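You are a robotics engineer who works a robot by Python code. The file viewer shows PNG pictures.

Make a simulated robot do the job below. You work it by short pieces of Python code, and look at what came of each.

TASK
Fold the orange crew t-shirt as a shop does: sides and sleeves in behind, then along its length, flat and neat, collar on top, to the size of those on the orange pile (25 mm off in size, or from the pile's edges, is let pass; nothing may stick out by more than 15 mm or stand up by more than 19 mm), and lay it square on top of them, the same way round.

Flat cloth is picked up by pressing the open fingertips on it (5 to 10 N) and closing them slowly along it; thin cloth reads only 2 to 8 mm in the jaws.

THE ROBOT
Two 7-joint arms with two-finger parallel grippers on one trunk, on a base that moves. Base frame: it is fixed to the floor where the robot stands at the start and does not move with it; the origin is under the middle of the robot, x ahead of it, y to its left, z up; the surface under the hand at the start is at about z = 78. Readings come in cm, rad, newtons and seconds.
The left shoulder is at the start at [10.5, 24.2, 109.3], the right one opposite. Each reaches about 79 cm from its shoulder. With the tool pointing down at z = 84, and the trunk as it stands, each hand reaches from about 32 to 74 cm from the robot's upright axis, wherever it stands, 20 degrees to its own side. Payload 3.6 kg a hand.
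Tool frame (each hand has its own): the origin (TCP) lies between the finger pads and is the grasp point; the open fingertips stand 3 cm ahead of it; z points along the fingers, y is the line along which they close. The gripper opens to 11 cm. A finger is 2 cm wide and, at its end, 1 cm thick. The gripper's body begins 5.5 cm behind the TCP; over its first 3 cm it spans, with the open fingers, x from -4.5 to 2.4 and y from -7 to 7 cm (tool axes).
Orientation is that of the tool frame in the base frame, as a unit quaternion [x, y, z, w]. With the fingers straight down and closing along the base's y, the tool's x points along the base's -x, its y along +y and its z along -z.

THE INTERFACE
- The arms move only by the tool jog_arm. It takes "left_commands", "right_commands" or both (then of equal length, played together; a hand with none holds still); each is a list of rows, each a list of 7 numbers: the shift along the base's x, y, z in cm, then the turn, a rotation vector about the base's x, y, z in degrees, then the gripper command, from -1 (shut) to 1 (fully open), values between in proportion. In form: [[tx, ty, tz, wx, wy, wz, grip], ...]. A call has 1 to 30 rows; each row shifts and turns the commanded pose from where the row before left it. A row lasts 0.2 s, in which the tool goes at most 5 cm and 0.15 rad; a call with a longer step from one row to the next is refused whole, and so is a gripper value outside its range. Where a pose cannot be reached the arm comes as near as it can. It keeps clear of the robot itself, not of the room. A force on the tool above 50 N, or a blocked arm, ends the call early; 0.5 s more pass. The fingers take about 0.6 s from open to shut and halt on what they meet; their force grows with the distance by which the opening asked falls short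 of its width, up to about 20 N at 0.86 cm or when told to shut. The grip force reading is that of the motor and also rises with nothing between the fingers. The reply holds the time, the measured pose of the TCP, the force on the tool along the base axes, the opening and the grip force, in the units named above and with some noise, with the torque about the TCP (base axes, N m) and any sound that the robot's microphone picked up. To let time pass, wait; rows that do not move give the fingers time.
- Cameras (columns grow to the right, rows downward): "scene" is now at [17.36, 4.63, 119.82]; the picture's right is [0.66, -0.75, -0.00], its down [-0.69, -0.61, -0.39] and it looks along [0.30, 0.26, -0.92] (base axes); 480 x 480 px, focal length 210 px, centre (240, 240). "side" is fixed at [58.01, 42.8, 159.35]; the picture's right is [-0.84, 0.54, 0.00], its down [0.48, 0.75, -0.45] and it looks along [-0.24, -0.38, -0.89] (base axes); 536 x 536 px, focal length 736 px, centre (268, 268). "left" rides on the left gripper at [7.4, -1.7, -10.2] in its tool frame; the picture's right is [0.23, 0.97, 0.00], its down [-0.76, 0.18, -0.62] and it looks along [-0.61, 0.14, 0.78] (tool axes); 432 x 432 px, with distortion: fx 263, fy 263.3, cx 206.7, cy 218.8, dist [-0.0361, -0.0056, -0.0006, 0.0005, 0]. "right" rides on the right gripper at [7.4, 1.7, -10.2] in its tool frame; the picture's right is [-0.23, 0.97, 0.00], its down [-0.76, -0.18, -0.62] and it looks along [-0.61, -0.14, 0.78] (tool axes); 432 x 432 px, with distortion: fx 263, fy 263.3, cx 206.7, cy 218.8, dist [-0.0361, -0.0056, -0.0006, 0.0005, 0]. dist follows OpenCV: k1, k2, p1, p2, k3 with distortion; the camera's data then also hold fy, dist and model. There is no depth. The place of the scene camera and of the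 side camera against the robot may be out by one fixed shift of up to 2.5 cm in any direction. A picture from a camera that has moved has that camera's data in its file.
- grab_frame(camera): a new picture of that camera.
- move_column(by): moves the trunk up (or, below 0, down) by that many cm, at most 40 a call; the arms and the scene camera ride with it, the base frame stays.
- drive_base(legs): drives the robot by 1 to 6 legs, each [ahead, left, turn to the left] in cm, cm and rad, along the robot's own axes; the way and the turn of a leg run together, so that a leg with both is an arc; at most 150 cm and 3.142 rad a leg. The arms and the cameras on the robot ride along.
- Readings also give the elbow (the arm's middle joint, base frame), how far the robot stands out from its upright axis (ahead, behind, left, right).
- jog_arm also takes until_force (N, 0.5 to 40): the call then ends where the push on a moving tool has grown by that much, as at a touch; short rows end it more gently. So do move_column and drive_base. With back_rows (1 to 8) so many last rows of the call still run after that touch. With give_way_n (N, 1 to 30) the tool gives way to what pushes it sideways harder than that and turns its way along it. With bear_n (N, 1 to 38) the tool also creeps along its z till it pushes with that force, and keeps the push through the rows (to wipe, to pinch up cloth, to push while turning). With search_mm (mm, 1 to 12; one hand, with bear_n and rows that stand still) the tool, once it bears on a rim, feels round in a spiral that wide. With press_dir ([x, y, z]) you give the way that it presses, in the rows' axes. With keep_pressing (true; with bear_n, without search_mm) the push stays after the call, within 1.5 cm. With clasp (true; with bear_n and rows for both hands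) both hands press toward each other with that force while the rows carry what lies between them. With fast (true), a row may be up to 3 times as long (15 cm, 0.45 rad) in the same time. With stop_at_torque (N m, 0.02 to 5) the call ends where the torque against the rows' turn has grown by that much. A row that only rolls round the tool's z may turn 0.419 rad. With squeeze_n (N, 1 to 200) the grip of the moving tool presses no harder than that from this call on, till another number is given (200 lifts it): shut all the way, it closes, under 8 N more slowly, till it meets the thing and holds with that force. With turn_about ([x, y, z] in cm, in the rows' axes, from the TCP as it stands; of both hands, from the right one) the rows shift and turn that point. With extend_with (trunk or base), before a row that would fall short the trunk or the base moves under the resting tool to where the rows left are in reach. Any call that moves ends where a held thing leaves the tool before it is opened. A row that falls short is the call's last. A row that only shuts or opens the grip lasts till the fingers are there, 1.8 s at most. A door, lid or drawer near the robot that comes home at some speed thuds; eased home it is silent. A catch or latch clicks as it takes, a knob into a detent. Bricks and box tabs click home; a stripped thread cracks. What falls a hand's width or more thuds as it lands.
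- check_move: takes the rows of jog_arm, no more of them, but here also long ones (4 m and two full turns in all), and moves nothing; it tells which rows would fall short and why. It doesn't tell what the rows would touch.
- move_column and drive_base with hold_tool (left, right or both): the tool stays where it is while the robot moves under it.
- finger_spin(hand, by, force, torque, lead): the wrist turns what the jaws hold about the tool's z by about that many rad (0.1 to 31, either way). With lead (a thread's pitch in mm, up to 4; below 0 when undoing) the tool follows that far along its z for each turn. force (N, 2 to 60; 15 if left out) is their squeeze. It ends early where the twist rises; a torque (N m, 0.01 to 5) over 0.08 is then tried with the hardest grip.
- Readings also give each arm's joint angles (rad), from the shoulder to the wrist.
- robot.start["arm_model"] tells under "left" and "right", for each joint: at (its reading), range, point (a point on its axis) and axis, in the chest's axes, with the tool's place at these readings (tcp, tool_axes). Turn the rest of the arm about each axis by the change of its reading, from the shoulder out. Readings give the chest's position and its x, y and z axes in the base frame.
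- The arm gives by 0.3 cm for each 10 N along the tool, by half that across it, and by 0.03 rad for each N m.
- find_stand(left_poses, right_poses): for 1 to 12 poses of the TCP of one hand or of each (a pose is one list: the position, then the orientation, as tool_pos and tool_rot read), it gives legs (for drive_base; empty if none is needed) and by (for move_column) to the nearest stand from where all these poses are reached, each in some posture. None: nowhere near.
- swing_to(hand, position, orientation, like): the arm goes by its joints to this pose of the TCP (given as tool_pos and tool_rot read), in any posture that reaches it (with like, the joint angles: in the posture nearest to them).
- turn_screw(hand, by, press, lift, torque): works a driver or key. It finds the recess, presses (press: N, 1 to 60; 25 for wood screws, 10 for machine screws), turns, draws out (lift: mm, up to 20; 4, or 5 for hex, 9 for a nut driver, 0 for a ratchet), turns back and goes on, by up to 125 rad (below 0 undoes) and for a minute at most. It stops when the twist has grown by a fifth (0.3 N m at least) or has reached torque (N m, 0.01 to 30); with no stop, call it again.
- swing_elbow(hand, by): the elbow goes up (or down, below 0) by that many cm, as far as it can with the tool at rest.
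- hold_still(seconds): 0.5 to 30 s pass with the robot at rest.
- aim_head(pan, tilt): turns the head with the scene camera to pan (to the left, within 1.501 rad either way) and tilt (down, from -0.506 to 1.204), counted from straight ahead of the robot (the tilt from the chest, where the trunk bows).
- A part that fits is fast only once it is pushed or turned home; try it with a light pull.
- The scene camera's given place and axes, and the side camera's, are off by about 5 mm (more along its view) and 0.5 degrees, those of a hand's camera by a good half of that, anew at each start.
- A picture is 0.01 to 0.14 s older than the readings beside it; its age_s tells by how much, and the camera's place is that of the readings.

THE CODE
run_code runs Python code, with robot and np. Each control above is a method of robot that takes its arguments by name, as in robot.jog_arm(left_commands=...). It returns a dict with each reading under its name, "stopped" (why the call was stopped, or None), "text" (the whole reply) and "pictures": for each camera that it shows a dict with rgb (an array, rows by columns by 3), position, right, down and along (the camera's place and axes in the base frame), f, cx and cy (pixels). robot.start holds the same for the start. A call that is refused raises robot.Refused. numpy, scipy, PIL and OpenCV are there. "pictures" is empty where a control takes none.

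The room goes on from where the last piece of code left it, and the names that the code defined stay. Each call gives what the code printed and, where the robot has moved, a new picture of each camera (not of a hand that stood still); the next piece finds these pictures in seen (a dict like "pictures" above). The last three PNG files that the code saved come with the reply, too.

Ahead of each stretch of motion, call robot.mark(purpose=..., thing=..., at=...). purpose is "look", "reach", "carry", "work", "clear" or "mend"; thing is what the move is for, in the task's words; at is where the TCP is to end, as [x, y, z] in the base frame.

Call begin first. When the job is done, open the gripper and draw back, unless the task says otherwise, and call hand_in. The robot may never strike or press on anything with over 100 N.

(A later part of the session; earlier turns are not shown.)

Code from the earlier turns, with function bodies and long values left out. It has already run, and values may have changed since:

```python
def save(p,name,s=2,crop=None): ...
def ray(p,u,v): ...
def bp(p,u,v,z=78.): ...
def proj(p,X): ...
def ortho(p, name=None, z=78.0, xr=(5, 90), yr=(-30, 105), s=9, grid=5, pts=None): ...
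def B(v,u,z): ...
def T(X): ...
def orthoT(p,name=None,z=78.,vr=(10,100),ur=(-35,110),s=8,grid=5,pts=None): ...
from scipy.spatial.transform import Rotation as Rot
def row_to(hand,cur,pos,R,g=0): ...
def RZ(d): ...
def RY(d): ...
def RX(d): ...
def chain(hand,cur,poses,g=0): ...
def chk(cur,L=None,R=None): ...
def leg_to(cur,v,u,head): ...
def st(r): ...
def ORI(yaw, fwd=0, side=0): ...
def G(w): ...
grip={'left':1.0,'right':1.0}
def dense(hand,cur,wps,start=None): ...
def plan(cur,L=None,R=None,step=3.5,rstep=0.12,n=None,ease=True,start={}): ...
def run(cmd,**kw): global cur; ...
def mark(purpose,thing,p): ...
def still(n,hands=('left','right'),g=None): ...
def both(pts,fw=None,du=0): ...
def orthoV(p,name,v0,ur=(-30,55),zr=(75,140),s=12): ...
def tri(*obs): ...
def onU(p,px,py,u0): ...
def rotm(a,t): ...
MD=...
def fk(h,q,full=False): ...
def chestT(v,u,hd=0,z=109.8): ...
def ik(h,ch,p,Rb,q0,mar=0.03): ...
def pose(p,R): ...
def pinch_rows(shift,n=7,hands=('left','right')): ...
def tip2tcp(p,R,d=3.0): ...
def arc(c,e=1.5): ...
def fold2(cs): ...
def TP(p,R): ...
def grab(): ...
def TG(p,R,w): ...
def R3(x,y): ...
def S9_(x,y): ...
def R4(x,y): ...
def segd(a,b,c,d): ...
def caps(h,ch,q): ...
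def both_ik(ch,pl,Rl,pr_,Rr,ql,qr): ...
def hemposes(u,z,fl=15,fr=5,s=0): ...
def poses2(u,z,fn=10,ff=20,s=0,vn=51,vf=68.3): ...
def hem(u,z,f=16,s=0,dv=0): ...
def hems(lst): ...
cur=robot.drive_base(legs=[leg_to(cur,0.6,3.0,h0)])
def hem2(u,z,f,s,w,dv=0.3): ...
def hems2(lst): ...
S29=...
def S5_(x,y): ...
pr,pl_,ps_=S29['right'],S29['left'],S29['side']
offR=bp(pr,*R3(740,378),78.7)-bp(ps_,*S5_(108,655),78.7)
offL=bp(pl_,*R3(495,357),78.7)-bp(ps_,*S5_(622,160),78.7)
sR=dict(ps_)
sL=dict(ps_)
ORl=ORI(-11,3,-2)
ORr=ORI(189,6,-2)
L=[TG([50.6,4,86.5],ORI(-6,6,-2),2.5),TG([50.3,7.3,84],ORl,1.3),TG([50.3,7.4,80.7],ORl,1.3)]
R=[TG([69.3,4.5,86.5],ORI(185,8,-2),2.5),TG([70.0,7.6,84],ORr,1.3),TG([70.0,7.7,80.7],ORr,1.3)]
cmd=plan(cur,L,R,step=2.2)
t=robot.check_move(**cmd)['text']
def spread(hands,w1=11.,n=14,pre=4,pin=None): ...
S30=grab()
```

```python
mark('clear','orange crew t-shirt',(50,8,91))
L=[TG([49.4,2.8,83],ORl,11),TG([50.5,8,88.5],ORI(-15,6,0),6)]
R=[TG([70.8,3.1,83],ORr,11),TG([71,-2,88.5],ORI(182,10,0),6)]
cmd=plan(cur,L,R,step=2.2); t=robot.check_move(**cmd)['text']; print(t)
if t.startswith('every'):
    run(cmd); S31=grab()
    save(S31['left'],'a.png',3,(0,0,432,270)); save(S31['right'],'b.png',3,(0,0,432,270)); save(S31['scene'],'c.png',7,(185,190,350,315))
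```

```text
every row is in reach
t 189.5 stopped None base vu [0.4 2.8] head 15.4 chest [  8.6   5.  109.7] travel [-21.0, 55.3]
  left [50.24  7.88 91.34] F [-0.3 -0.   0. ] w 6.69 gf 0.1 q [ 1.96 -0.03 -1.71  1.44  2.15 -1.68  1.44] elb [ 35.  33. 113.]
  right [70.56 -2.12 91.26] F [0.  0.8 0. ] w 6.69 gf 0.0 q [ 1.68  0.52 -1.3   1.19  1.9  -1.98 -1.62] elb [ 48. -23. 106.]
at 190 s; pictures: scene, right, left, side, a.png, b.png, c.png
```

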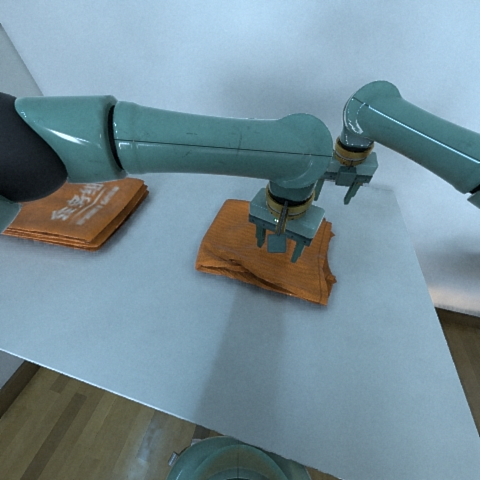

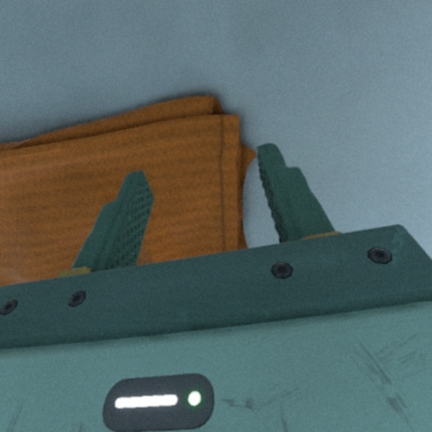

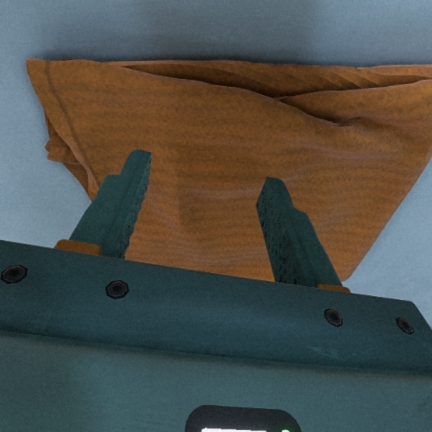

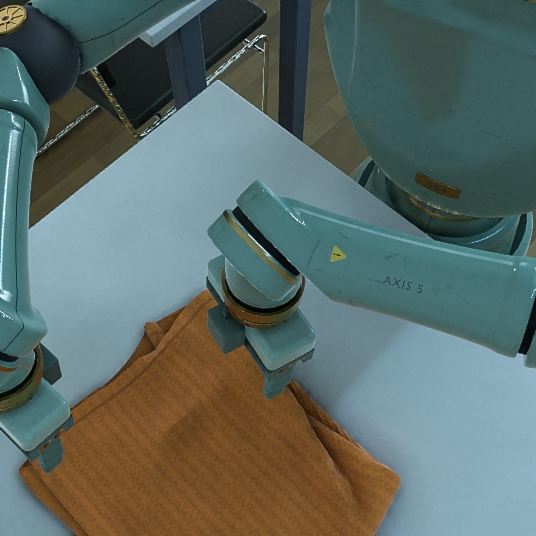

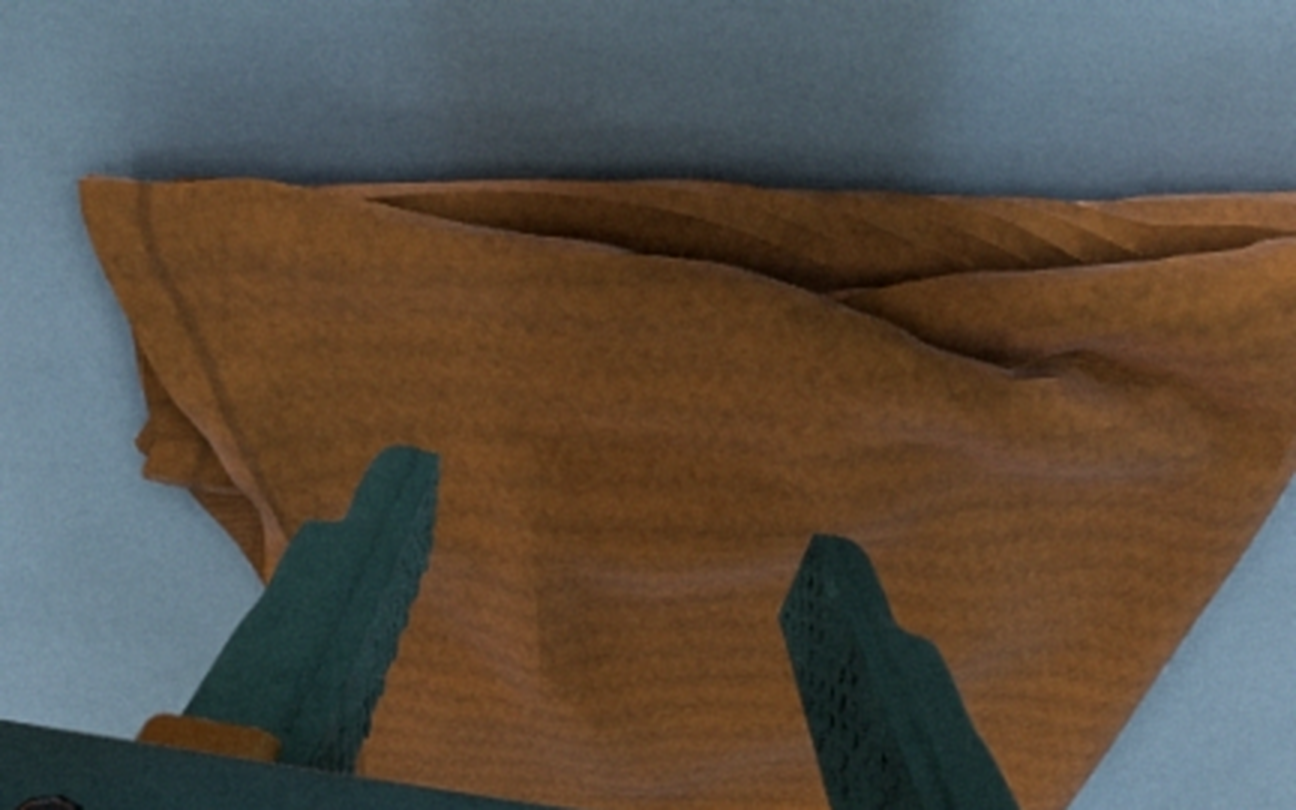

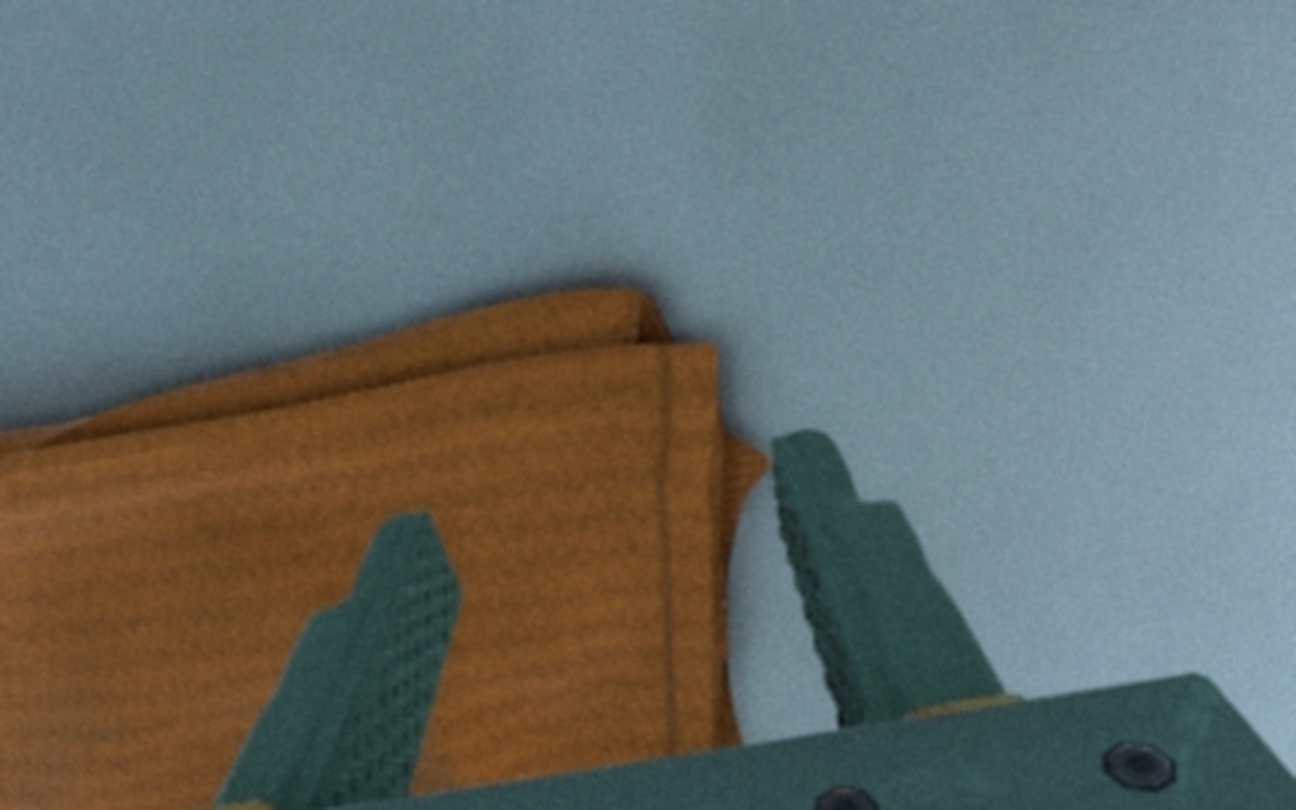

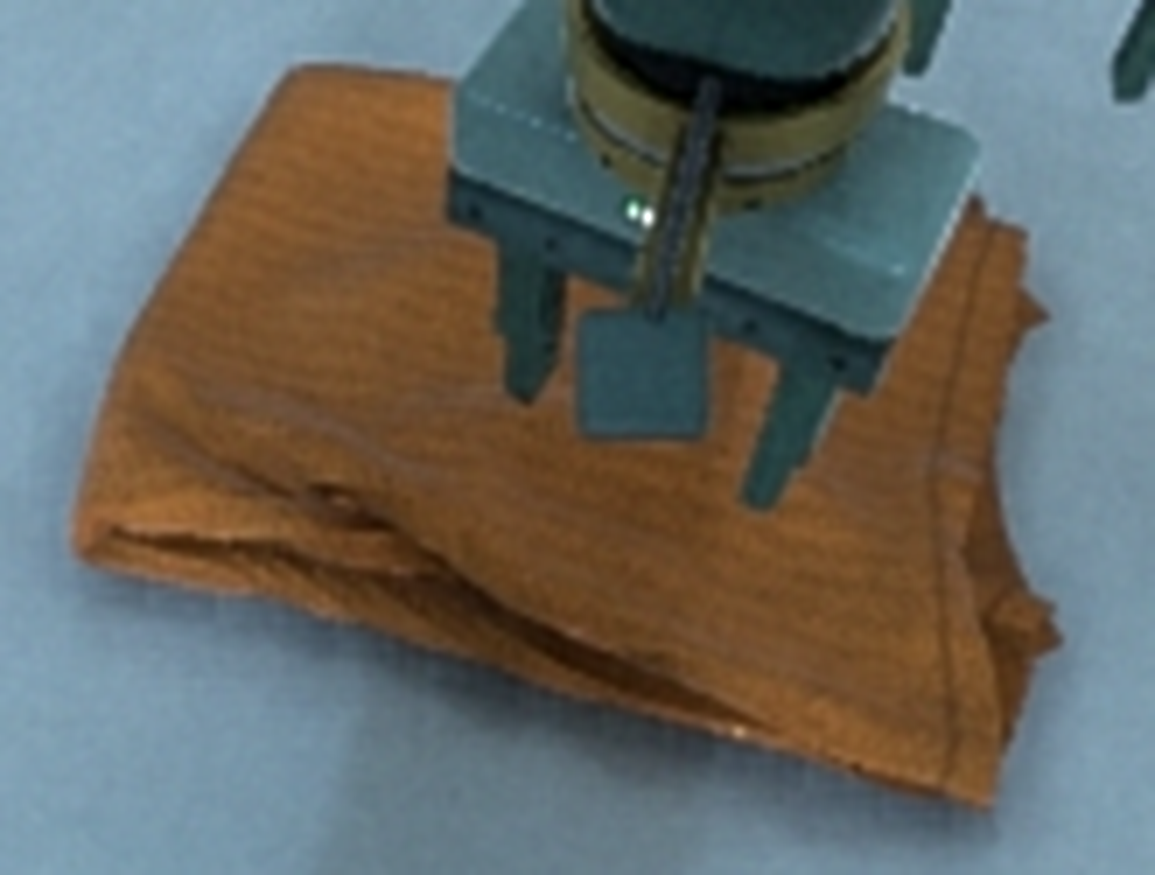

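```python
S32=grab()
print(st(cur))
save(S32['scene'],'a_scene.png',2)
save(S32['side'],'a_side.png',2)
orthoT(S32['scene'],'a_ortho.png',79.5,(35,85),(-15,100),9)
```

```text
t 189.5 stopped None base vu [0.4 2.8] head 15.4 chest [  8.6   5.  109.7] travel [-21.0, 55.3]
  left [50.24  7.88 91.34] F [-0.3 -0.   0. ] w 6.69 gf 0.1 q [ 1.96 -0.03 -1.71  1.44  2.15 -1.68  1.44] elb [ 35.  33. 113.]
  right [70.56 -2.12 91.26] F [0.  0.8 0. ] w 6.69 gf 0.0 q [ 1.68  0.52 -1.3   1.19  1.9  -1.98 -1.62] elb [ 48. -23. 106.]
None
at 190 s; pictures: a_scene.png, a_side.png, a_ortho.png
```

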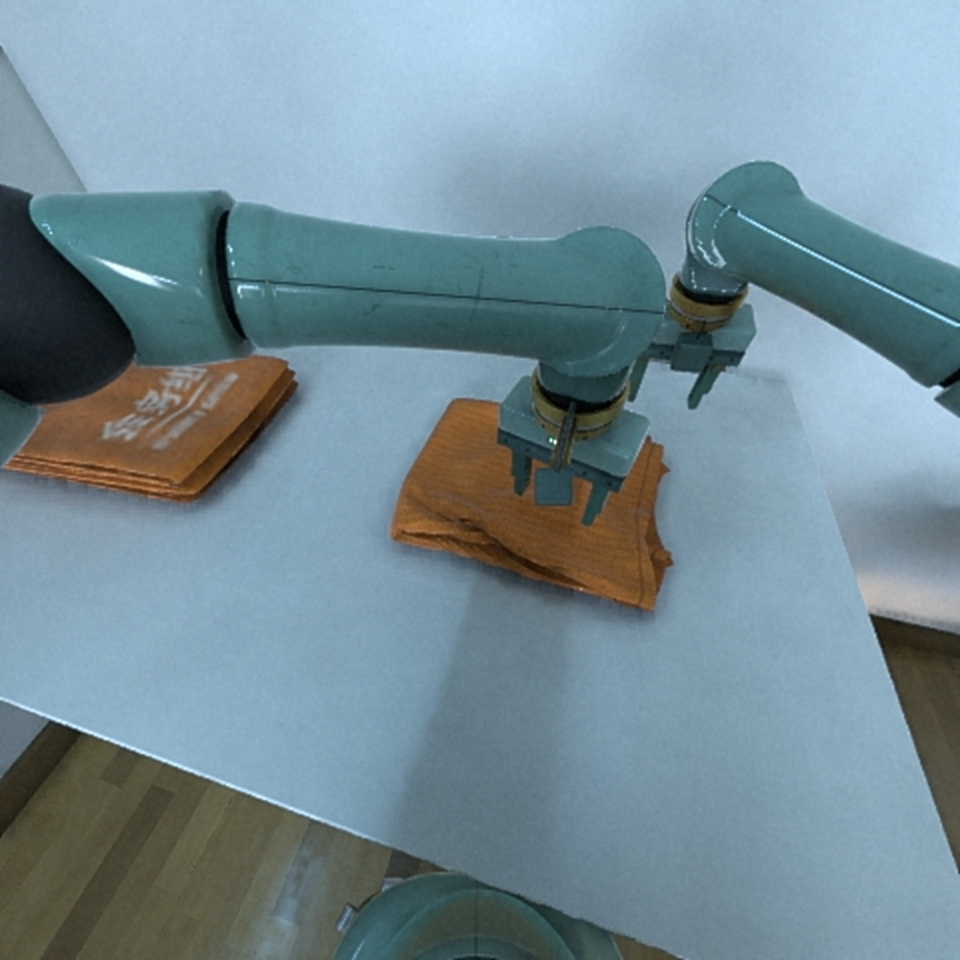

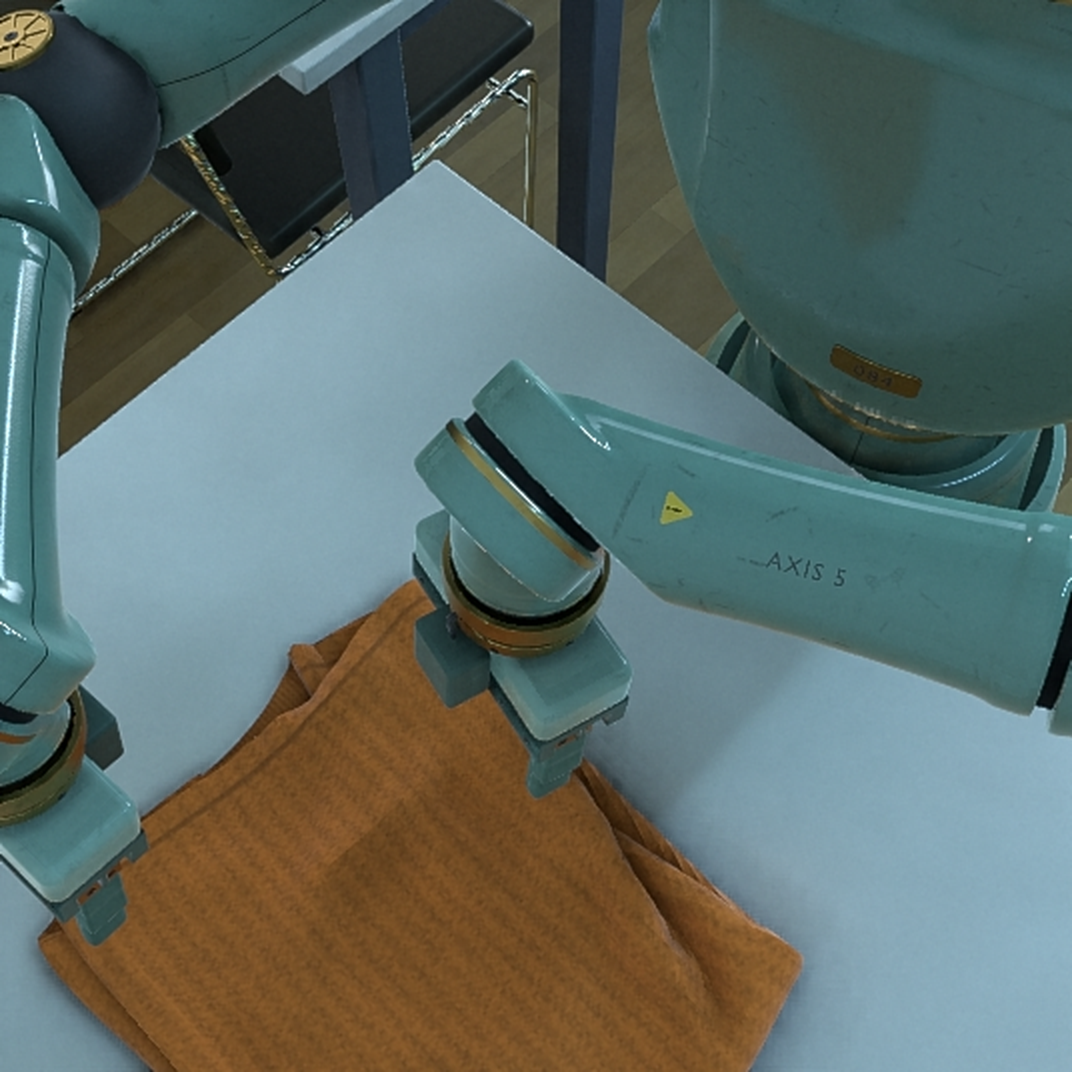

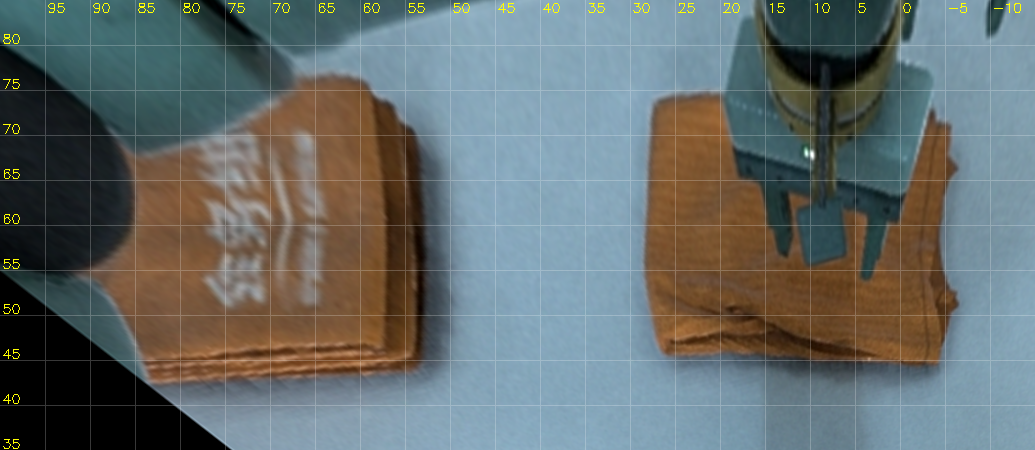

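```python
save(S32['left'],'a_left.png',2.4)
save(S32['right'],'a_right.png',2.4)
save(S32['scene'],'a_scene.png',6,crop=(185,190,345,315))
```

```text
at 190 s; pictures: a_left.png, a_right.png, a_scene.png
```

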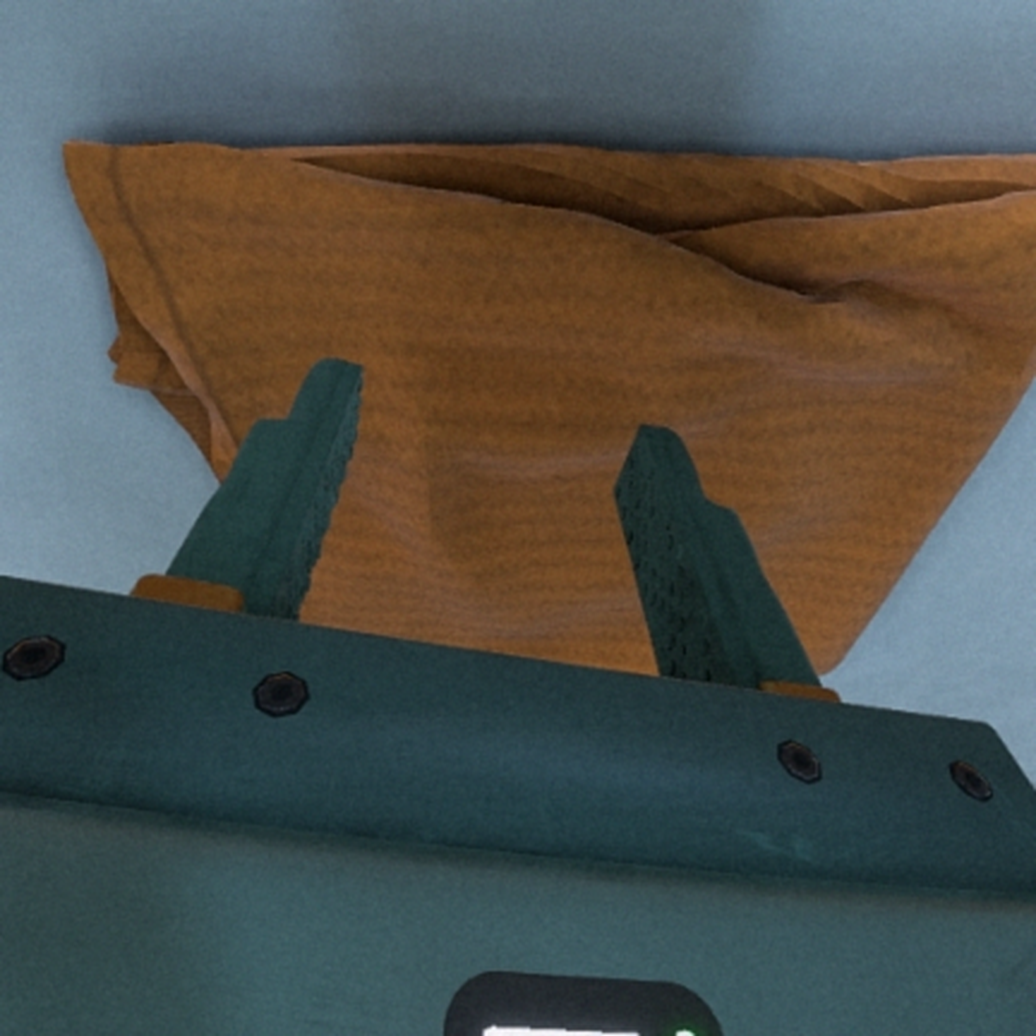

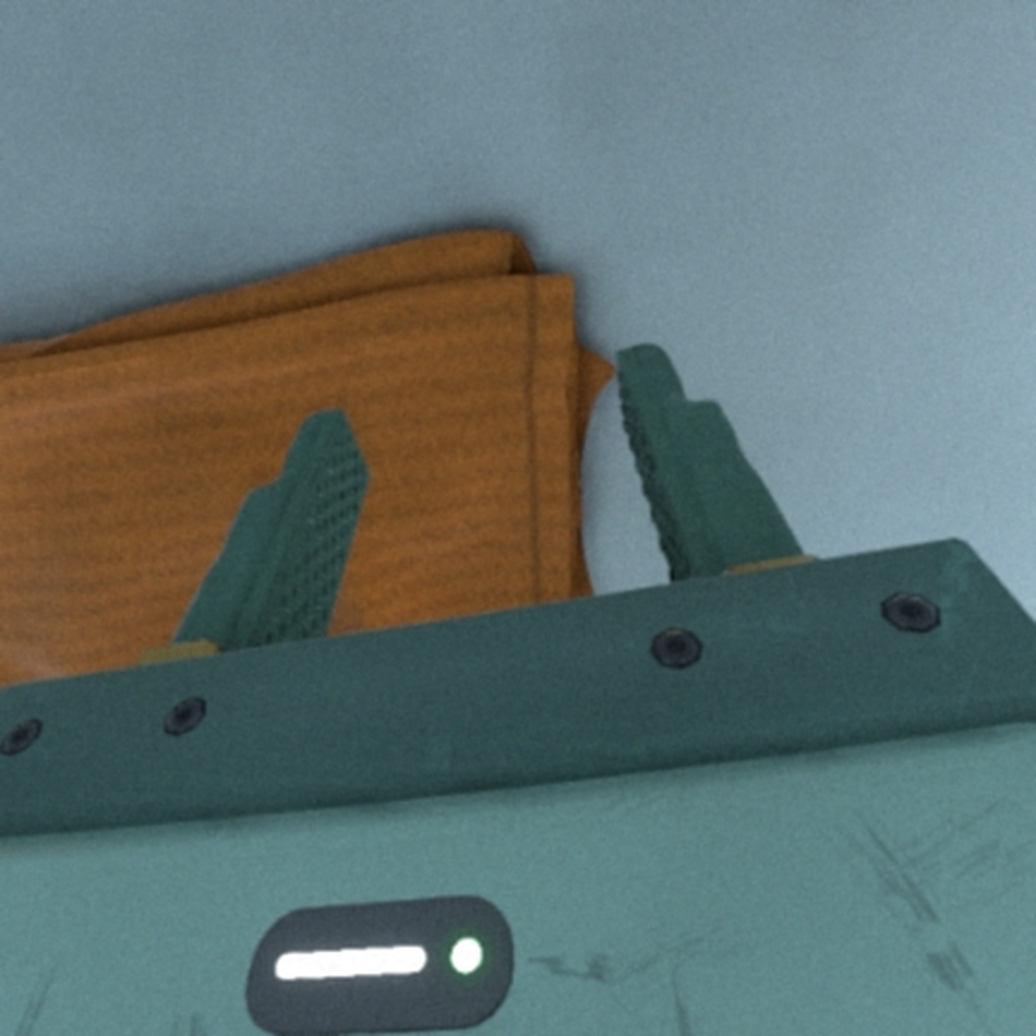

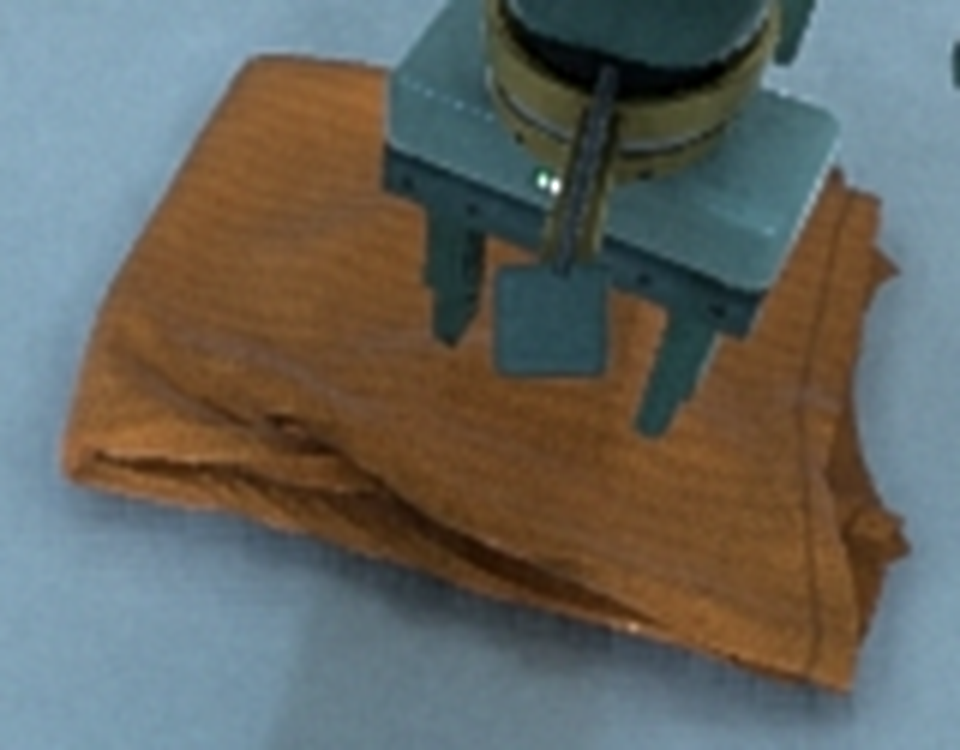

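```python
orthoT(S32['left'],'a_l.png',79.3,(42,60),(-12,30),24,2)
orthoT(S32['right'],'a_r.png',79.3,(60,78),(-12,12),36,2)
```

```text
at 190 s; pictures: a_l.png, a_r.png
```

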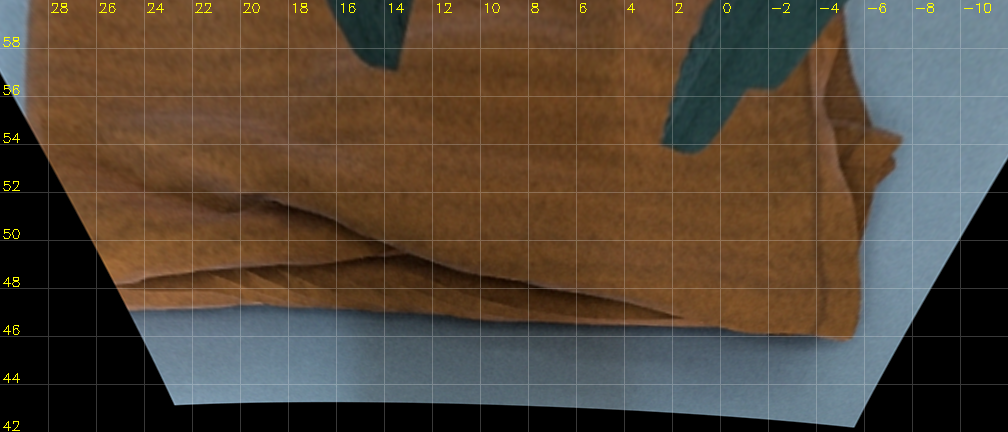

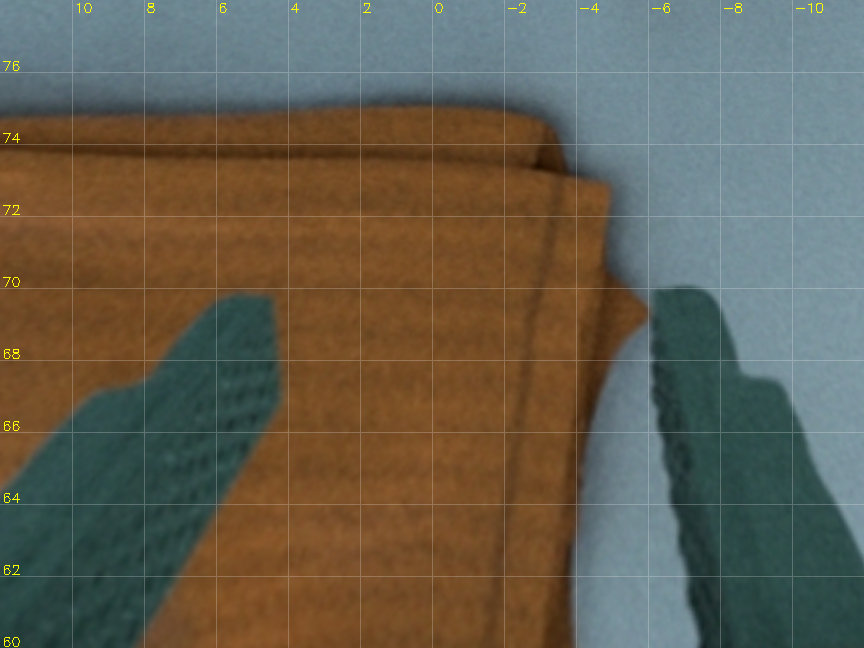

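```python
print([k for k in cur.keys()])
def scoop_pose(v,up,zp,w,th,yaw,fwd):
    R=ORI(yaw,fwd,th); y=T(R.apply([0,1,0])); y=y*np.sign(y[1])
    C=np.array([v,up,zp])-y*w/2
    return (tip2tcp(C,R),R,G(w))
def tipw(v,u,z,yaw,fwd,side,g=None):
    R=ORI(yaw,fwd,side); return (tip2tcp([v,u,z],R),R) if g is None else (tip2tcp([v,u,z],R),R,g)
def chk(c):
    t=robot.check_move(**c)['text']; return t[:400]
ch=chestT(0.4,2.8,15.4)
ql0=np.array(cur['left_joints']) if 'left_joints' in cur else None
print(ql0)
```

```text
['stopped', 'text', 'time', 'left_tool_pos', 'left_tool_rot', 'left_wrist_force', 'left_ft_torque', 'left_grip_width', 'left_finger_force', 'left_joint angles', 'left_elbow', 'right_tool_pos', 'right_tool_rot', 'right_wrist_force', 'right_ft_torque', 'right_grip_width', 'right_finger_force', 'right_joint angles', 'right_elbow', "left joints allow a turn about the tool's z of", "right joints allow a turn about the tool's z of", 'trunk travel left (down, up)', 'robot x, y, heading', 'stands out', 'chest position', 'chest axes', 'head pan, tilt', 'pictures']
None
at 190 s; pictures: none, as the robot has not moved
```

```python
ql0=np.array(cur['left_joint angles']); qr0=np.array(cur['right_joint angles'])
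print(cur['left_ft_torque'],cur['right_ft_torque'],cur['trunk travel left (down, up)'],cur['stands out'])
for fn,ff in ((8,15),(10,20),(5,10)):
  print('fn,ff',fn,ff)
  ql,qr=ql0,qr0
  seq=[('pre',scoop_pose(48.6,1.5,79.6,7.8,9,0,fn),scoop_pose(71.6,2.1,79.6,7.8,9,180,ff)),
     ('shut',scoop_pose(48.6,1.5,79.6,2.4,24,0,fn),scoop_pose(71.6,2.1,79.6,2.4,24,180,ff)),
     ('mid',tipw(47.5,0,92,0,fn,15),tipw(70.5,1,92,180,ff,15)),
     ('hang',tipw(46,0,106.5,0,fn,0),tipw(69,1.5,106.5,180,ff,0)),
     ('trail',tipw(46,9,98.5,0,fn,-10),tipw(69,10.8,98.5,180,ff,-10)),
     ('fin',tipw(46,21,84.5,0,fn,-10),tipw(69,22.8,84.5,180,ff,-10)),
     ('fin2',tipw(46,21,84.5,0,fn,-22),tipw(69,22.8,84.5,180,ff,-22))]
  for nm,a,b in seq:
    ql,qr,t=both_ik(ch,a[0],a[1],b[0],b[1],ql,qr); print(' ',nm,t)
```

```text
[0.01, -0.04, -0.01] [-0.12, -0.02, -0.02] [-21.0, 55.3] [74.0, 31.0, 30.0, 45.0]
fn,ff 8 15
  pre errL 1.2 errR 0.0 q4 1.16 1.27 q5 1.76 1.60 q7 1.90 -1.76 gap 5.7 elbL [ 34.  22. 102.] elbR [ 46. -26. 101.]
  shut errL 3.1 errR 0.0 q4 1.19 1.29 q5 1.81 1.63 q7 2.04 -1.90 gap 7.3 elbL [ 33.  22. 101.] elbR [ 45. -27.  99.]
  mid errL 0.8 errR 0.0 q4 1.23 1.38 q5 2.26 1.86 q7 2.06 -1.60 gap 6.2 elbL [ 34.  23. 113.] elbR [ 47. -26. 107.]
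  hang errL 0.0 errR 0.0 q4 1.25 1.13 q5 2.52 2.25 q7 2.06 -1.40 gap 2.3 elbL [ 33.  26. 121.] elbR [ 47. -20. 118.]
  trail errL 0.0 errR 0.0 q4 1.72 0.79 q5 2.25 2.08 q7 2.02 -1.45 gap 2.4 elbL [ 34.  39. 111.] elbR [ 46.  -8. 115.]
  fin errL 0.0 errR 3.1 q4 1.91 0.24 q5 1.90 1.70 q7 1.70 -1.76 gap 3.3 elbL [ 27.  48. 100.] elbR [ 40.   3. 107.]
  fin2 errL 0.0 errR 5.4 q4 1.91 0.32 q5 1.89 1.61 q7 1.51 -1.68 gap 2.8 elbL [24. 49. 97.] elbR [ 40.   3. 107.]
fn,ff 10 20
  pre errL 1.0 errR 0.0 q4 1.18 1.37 q5 1.73 1.48 q7 1.92 -1.69 gap 5.4 elbL [ 33.  22. 101.] elbR [ 45. -27. 100.]
  shut errL 2.9 errR 0.0 q4 1.21 1.39 q5 1.78 1.50 q7 2.06 -1.81 gap 6.9 elbL [ 33.  22. 100.] elbR [ 44. -28.  98.]
  mid errL 0.6 errR 0.0 q4 1.25 1.48 q5 2.23 1.75 q7 2.08 -1.55 gap 5.7 elbL [ 34.  23. 113.] elbR [ 46. -27. 106.]
  hang errL 0.0 errR 0.0 q4 1.29 1.26 q5 2.48 2.15 q7 2.08 -1.37 gap 2.5 elbL [ 33.  26. 120.] elbR [ 47. -21. 117.]
  trail errL 0.0 errR 0.0 q4 1.75 0.95 q5 2.21 1.99 q7 2.04 -1.38 gap 2.8 elbL [ 33.  39. 111.] elbR [ 47. -10. 114.]
  fin errL 0.0 errR 2.1 q4 1.94 0.28 q5 1.86 1.61 q7 1.71 -1.73 gap 3.1 elbL [26. 48. 99.] elbR [ 40.   3. 107.]
  fin2 errL 0.0 errR 4.5 q4 1.94 0.36 q5 1.85 1.53 q7 1.52 -1.66 gap 2.2 elbL [23. 50. 97.] elbR [ 40.   3. 106.]
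fn,ff 5 10
  pre errL 1.6 errR 0.0 q4 1.13 1.16 q5 1.82 1.71 q7 1.87 -1.82 gap 5.6 elbL [ 34.  22. 102.] elbR [ 46. -24. 101.]
  shut errL 3.5 errR 0.0 q4 1.16 1.18 q5 1.86 1.75 q7 2.03 -1.97 gap 7.2 elbL [ 33.  22. 101.] elbR [ 45. -26.  99.]
  mid errL 1.1 errR 0.0 q4 1.19 1.26 q5 2.31 1.97 q7 2.04 -1.65 gap 6.3 elbL [ 34.  23. 113.] elbR [ 47. -25. 107.]
  hang errL 0.0 errR 0.0 q4 1.18 0.99 q5 2.58 2.35 q7 2.04 -1.43 gap 1.7 elbL [ 33.  26. 121.] elbR [ 47. -18. 118.]
  trail errL 0.0 errR 0.0 q4 1.67 0.56 q5 2.30 2.16 q7 1.99 -1.55 gap 1.0 elbL [ 34.  38. 111.] elbR [ 45.  -6. 115.]
  fin errL 0.0 errR 4.1 q4 1.86 0.20 q5 1.97 1.79 q7 1.69 -1.79 gap 3.1 elbL [ 27.  47. 100.] elbR [ 40.   3. 108.]
  fin2 errL 0.0 errR 6.3 q4 1.86 0.29 q5 1.96 1.69 q7 1.50 -1.70 gap 3.2 elbL [24. 49. 97.] elbR [ 40.   3. 107.]
at 190 s; pictures: none, as the robot has not moved
```

```python
print(MD['left']['rg'].T.round(2))
fn,ff=8,17
for hd,vb,ub,zc in ((8,0.4,2.8,109.8),(4,0.4,2.8,109.8),(0,0.4,2.8,109.8),(15.4,0.4,2.8,118),(8,0.4,2.8,116)):
  ch=chestT(vb,ub,hd,zc); print('hd',hd,zc)
  ql,qr=ql0,qr0
  seq=[('pre',scoop_pose(48.6,1.5,79.6,7.8,9,0,fn),scoop_pose(71.6,2.1,79.6,7.8,9,180,ff)),
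     ('shut',scoop_pose(48.6,1.5,79.6,2.4,24,0,fn),scoop_pose(71.6,2.1,79.6,2.4,24,180,ff)),
     ('mid',tipw(47.5,0,92,0,fn,15),tipw(70.5,1,92,180,ff,15)),
     ('hang',tipw(46,0,106.5,0,fn,0),tipw(69,1.5,106.5,180,ff,0)),
     ('trail',tipw(46,9,98.5,0,fn,-10),tipw(69,10.8,98.5,180,ff,-10))]
  for nm,a,b in seq:
    ql,qr,t=both_ik(ch,a[0],a[1],b[0],b[1],ql,qr); print(' ',nm,t,'q2 %.2f'%ql[1])
print('final')
for hd,vb,ub in ((15,0,66),(22,0,62),(22,0,66),(28,0,62),(28,0,58),(35,0,58)):
  ch=chestT(vb,ub,hd); print('hd',hd,ub)
  ql,qr=ql0,qr0
  seq=[('trail',tipw(46,67,98.5,0,fn,-10),tipw(69,68.8,98.5,180,ff,-10)),
     ('fin',tipw(46,81,84.5,0,fn,-10),tipw(69,82.8,84.5,180,ff,-10)),
     ('fin2',tipw(46,81,84.5,0,fn,-22),tipw(69,82.8,84.5,180,ff,-22)),
     ('fin3',tipw(46,87,84.5,0,fn,0),tipw(69,88.8,84.5,180,ff,0))]
  for nm,a,b in seq:
    ql,qr,t=both_ik(ch,a[0],a[1],b[0],b[1],ql,qr); print(' ',nm,t)
```

```text
[[-1.15 -0.4  -2.57  0.03 -2.86 -2.86 -3.  ]
 [ 2.97  2.57  2.57  2.51  2.86  2.86  3.  ]]
hd 8 109.8
  pre errL 0.0 errR 0.0 q4 1.26 1.10 q5 2.05 1.55 q7 1.90 -1.84 gap 2.6 elbL [ 38.  20. 110.] elbR [ 44. -24. 101.] q2 -0.30
  shut errL 0.0 errR 0.0 q4 1.11 1.13 q5 2.09 1.59 q7 2.06 -1.96 gap 1.7 elbL [ 37.  18. 106.] elbR [ 43. -26.  99.] q2 -0.37
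  mid errL 0.0 errR 0.0 q4 1.35 1.22 q5 2.34 1.80 q7 2.14 -1.68 gap 3.9 elbL [ 37.  22. 115.] elbR [ 45. -25. 107.] q2 -0.23
  hang errL 0.0 errR 0.0 q4 1.42 0.94 q5 2.56 2.13 q7 2.13 -1.53 gap 0.3 elbL [ 36.  27. 122.] elbR [ 44. -18. 118.] q2 -0.06
  trail errL 0.0 errR 0.0 q4 1.87 0.20 q5 2.27 1.94 q7 2.07 -1.84 gap -1.8 elbL [ 36.  40. 113.] elbR [ 39.  -2. 114.] q2 0.34
hd 4 109.8
  pre errL 0.0 errR 0.0 q4 1.36 0.95 q5 2.05 1.56 q7 1.97 -1.92 gap 1.6 elbL [ 39.  21. 110.] elbR [ 42. -23. 101.] q2 -0.20
  shut errL 0.0 errR 0.0 q4 1.22 0.99 q5 2.23 1.61 q7 2.00 -2.04 gap 0.8 elbL [ 38.  17. 111.] elbR [ 42. -24.  99.] q2 -0.33
  mid errL 0.0 errR 0.0 q4 1.45 1.09 q5 2.41 1.80 q7 2.03 -1.75 gap 3.1 elbL [ 38.  22. 120.] elbR [ 43. -24. 107.] q2 -0.16
  hang errL 0.0 errR 0.0 q4 1.51 0.76 q5 2.62 2.07 q7 1.99 -1.63 gap -1.1 elbL [ 35.  28. 126.] elbR [ 42. -17. 118.] q2 0.04
  trail errL 0.0 errR 1.4 q4 1.95 0.33 q5 2.28 1.97 q7 1.94 -1.81 gap -1.1 elbL [ 36.  41. 119.] elbR [ 39.  -5. 115.] q2 0.46
hd 0 109.8
  pre errL 0.0 errR 0.0 q4 1.46 0.77 q5 2.04 1.58 q7 2.03 -2.02 gap 0.2 elbL [ 41.  21. 111.] elbR [ 41. -21. 102.] q2 -0.11
  shut errL 0.0 errR 0.0 q4 1.33 0.82 q5 2.23 1.64 q7 2.06 -2.13 gap -0.5 elbL [ 40.  17. 112.] elbR [ 41. -23. 100.] q2 -0.24
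  mid errL 0.0 errR 0.0 q4 1.54 0.94 q5 2.41 1.80 q7 2.08 -1.84 gap 1.9 elbL [ 39.  22. 120.] elbR [ 42. -22. 108.] q2 -0.07
  hang errL 0.0 errR 0.0 q4 1.59 0.49 q5 2.62 1.98 q7 2.03 -1.80 gap -3.2 elbL [ 37.  28. 127.] elbR [ 40. -13. 118.] q2 0.13
  trail errL 0.0 errR 3.0 q4 2.02 0.45 q5 2.28 1.94 q7 1.97 -1.79 gap -0.4 elbL [ 37.  41. 119.] elbR [ 38.  -7. 115.] q2 0.56
hd 15.4 118
  pre errL 2.2 errR 0.0 q4 0.98 0.97 q5 1.46 1.48 q7 1.66 -1.97 gap 4.7 elbL [ 29.  21. 105.] elbR [ 43. -22. 106.] q2 -0.37
  shut errL 4.0 errR 0.0 q4 1.01 0.98 q5 1.43 1.57 q7 1.77 -2.15 gap 6.1 elbL [ 29.  21. 104.] elbR [ 42. -24. 105.] q2 -0.37
  mid errL 1.0 errR 0.0 q4 1.14 1.24 q5 1.95 1.67 q7 1.94 -1.76 gap 4.8 elbL [ 32.  22. 114.] elbR [ 44. -25. 112.] q2 -0.37
  hang errL 0.0 errR 0.0 q4 1.30 1.16 q5 2.26 2.00 q7 2.02 -1.52 gap 3.0 elbL [ 32.  26. 122.] elbR [ 45. -21. 122.] q2 -0.24
  trail errL 0.0 errR 0.0 q4 1.68 0.66 q5 2.00 1.83 q7 1.89 -1.62 gap 2.6 elbL [ 31.  38. 112.] elbR [ 43.  -7. 118.] q2 0.14
hd 8 116
  pre errL 0.0 errR 0.0 q4 1.06 0.79 q5 1.92 1.52 q7 1.77 -2.06 gap 0.6 elbL [ 35.  19. 111.] elbR [ 41. -21. 105.] q2 -0.34
  shut errL 0.4 errR 0.0 q4 0.93 0.81 q5 1.64 1.61 q7 1.93 -2.21 gap 0.3 elbL [ 32.  17. 104.] elbR [ 41. -22. 104.] q2 -0.37
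  mid errL 0.0 errR 0.0 q4 1.27 1.07 q5 2.09 1.71 q7 2.17 -1.83 gap 2.4 elbL [ 36.  22. 112.] elbR [ 43. -24. 111.] q2 -0.24
  hang errL 0.0 errR 0.0 q4 1.46 0.92 q5 2.36 1.99 q7 2.23 -1.63 gap 1.0 elbL [ 36.  27. 120.] elbR [ 43. -18. 121.] q2 -0.08
  trail errL 0.0 errR 0.8 q4 1.84 0.19 q5 2.10 1.82 q7 2.09 -1.91 gap -0.4 elbL [ 34.  38. 110.] elbR [ 38.  -2. 117.] q2 0.29
final
hd 15 66
  trail errL 0.0 errR 0.0 q4 1.60 1.06 q5 2.30 2.03 q7 1.79 -1.36 gap 2.4 elbL [ 32.  98. 120.] elbR [ 47.  49. 113.]
  fin errL 0.0 errR 1.4 q4 1.88 0.19 q5 1.91 1.74 q7 1.61 -1.81 gap 1.8 elbL [ 29. 110. 110.] elbR [ 40.  66. 107.]
  fin2 errL 0.0 errR 3.6 q4 1.90 0.28 q5 1.90 1.59 q7 1.44 -1.72 gap 1.9 elbL [ 27. 113. 107.] elbR [ 39.  66. 107.]
  fin3 errL 0.0 errR 2.6 q4 1.90 0.24 q5 1.94 1.71 q7 1.61 -1.80 gap 2.6 elbL [ 28. 111. 112.] elbR [ 39.  66. 107.]
hd 22 62
  trail errL 0.0 errR 0.0 q4 1.54 1.14 q5 2.31 2.08 q7 1.67 -1.25 gap 4.1 elbL [ 29.  96. 119.] elbR [ 49.  47. 114.]
  fin errL 0.0 errR 1.1 q4 1.76 0.19 q5 1.95 1.77 q7 1.45 -1.75 gap 2.6 elbL [ 25. 107. 109.] elbR [ 41.  65. 107.]
  fin2 errL 0.0 errR 3.3 q4 1.76 0.19 q5 1.98 1.71 q7 1.27 -1.71 gap 2.0 elbL [ 23. 110. 106.] elbR [ 40.  66. 107.]
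  fin3 errL 0.0 errR 2.3 q4 1.76 0.19 q5 1.96 1.74 q7 1.45 -1.77 gap 3.0 elbL [ 24. 109. 111.] elbR [ 40.  66. 107.]
hd 22 66
  trail errL 0.0 errR 0.0 q4 1.45 1.28 q5 2.31 2.11 q7 1.70 -1.24 gap 4.2 elbL [ 30.  97. 119.] elbR [ 50.  47. 114.]
  fin errL 0.0 errR 0.0 q4 1.73 0.60 q5 1.94 1.79 q7 1.52 -1.54 gap 4.9 elbL [ 27. 109. 110.] elbR [ 45.  63. 107.]
  fin2 errL 0.0 errR 1.3 q4 1.75 0.19 q5 1.94 1.72 q7 1.36 -1.71 gap 1.8 elbL [ 25. 112. 107.] elbR [ 41.  69. 107.]
  fin3 errL 0.0 errR 0.2 q4 1.75 0.19 q5 1.96 1.76 q7 1.53 -1.79 gap 2.2 elbL [ 26. 110. 112.] elbR [ 41.  69. 107.]
hd 28 62
  trail errL 0.0 errR 0.0 q4 1.40 1.31 q5 2.32 2.15 q7 1.59 -1.16 gap 5.3 elbL [ 27.  95. 118.] elbR [ 51.  46. 114.]
  fin errL 0.0 errR 0.0 q4 1.62 0.60 q5 1.98 1.82 q7 1.37 -1.48 gap 5.5 elbL [ 23. 106. 109.] elbR [ 47.  62. 107.]
  fin2 errL 0.0 errR 1.3 q4 1.62 0.19 q5 2.01 1.77 q7 1.21 -1.66 gap 2.1 elbL [ 21. 108. 106.] elbR [ 42.  68. 107.]
  fin3 errL 0.0 errR 0.3 q4 1.63 0.19 q5 1.97 1.80 q7 1.37 -1.74 gap 2.9 elbL [ 23. 107. 111.] elbR [ 42.  68. 107.]
hd 28 58
  trail errL 0.0 errR 0.0 q4 1.47 1.17 q5 2.32 2.12 q7 1.55 -1.17 gap 5.0 elbL [ 26.  94. 118.] elbR [ 51.  46. 114.]
  fin errL 0.0 errR 1.2 q4 1.63 0.19 q5 1.99 1.80 q7 1.29 -1.70 gap 3.2 elbL [ 22. 104. 108.] elbR [ 42.  64. 107.]
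  fin2 errL 0.0 errR 3.5 q4 1.61 0.19 q5 2.06 1.73 q7 1.12 -1.66 gap 2.4 elbL [ 20. 106. 106.] elbR [ 41.  65. 107.]
  fin3 errL 0.0 errR 2.4 q4 1.63 0.19 q5 1.97 1.75 q7 1.29 -1.73 gap 3.6 elbL [ 21. 105. 110.] elbR [ 41.  65. 107.]
hd 35 58
  trail errL 0.0 errR 0.0 q4 1.30 1.36 q5 2.33 2.18 q7 1.46 -1.08 gap 6.3 elbL [ 24.  92. 117.] elbR [ 53.  46. 115.]
  fin errL 0.0 errR 0.0 q4 1.46 0.65 q5 2.02 1.85 q7 1.20 -1.41 gap 6.2 elbL [ 20. 102. 108.] elbR [ 48.  61. 108.]
  fin2 errL 0.0 errR 1.2 q4 1.44 0.19 q5 2.09 1.82 q7 1.04 -1.61 gap 2.5 elbL [ 18. 104. 105.] elbR [ 43.  68. 107.]
  fin3 errL 0.0 errR 0.1 q4 1.46 0.19 q5 1.98 1.84 q7 1.19 -1.70 gap 3.4 elbL [ 19. 103. 109.] elbR [ 43.  67. 107.]
at 190 s; pictures: none, as the robot has not moved
```

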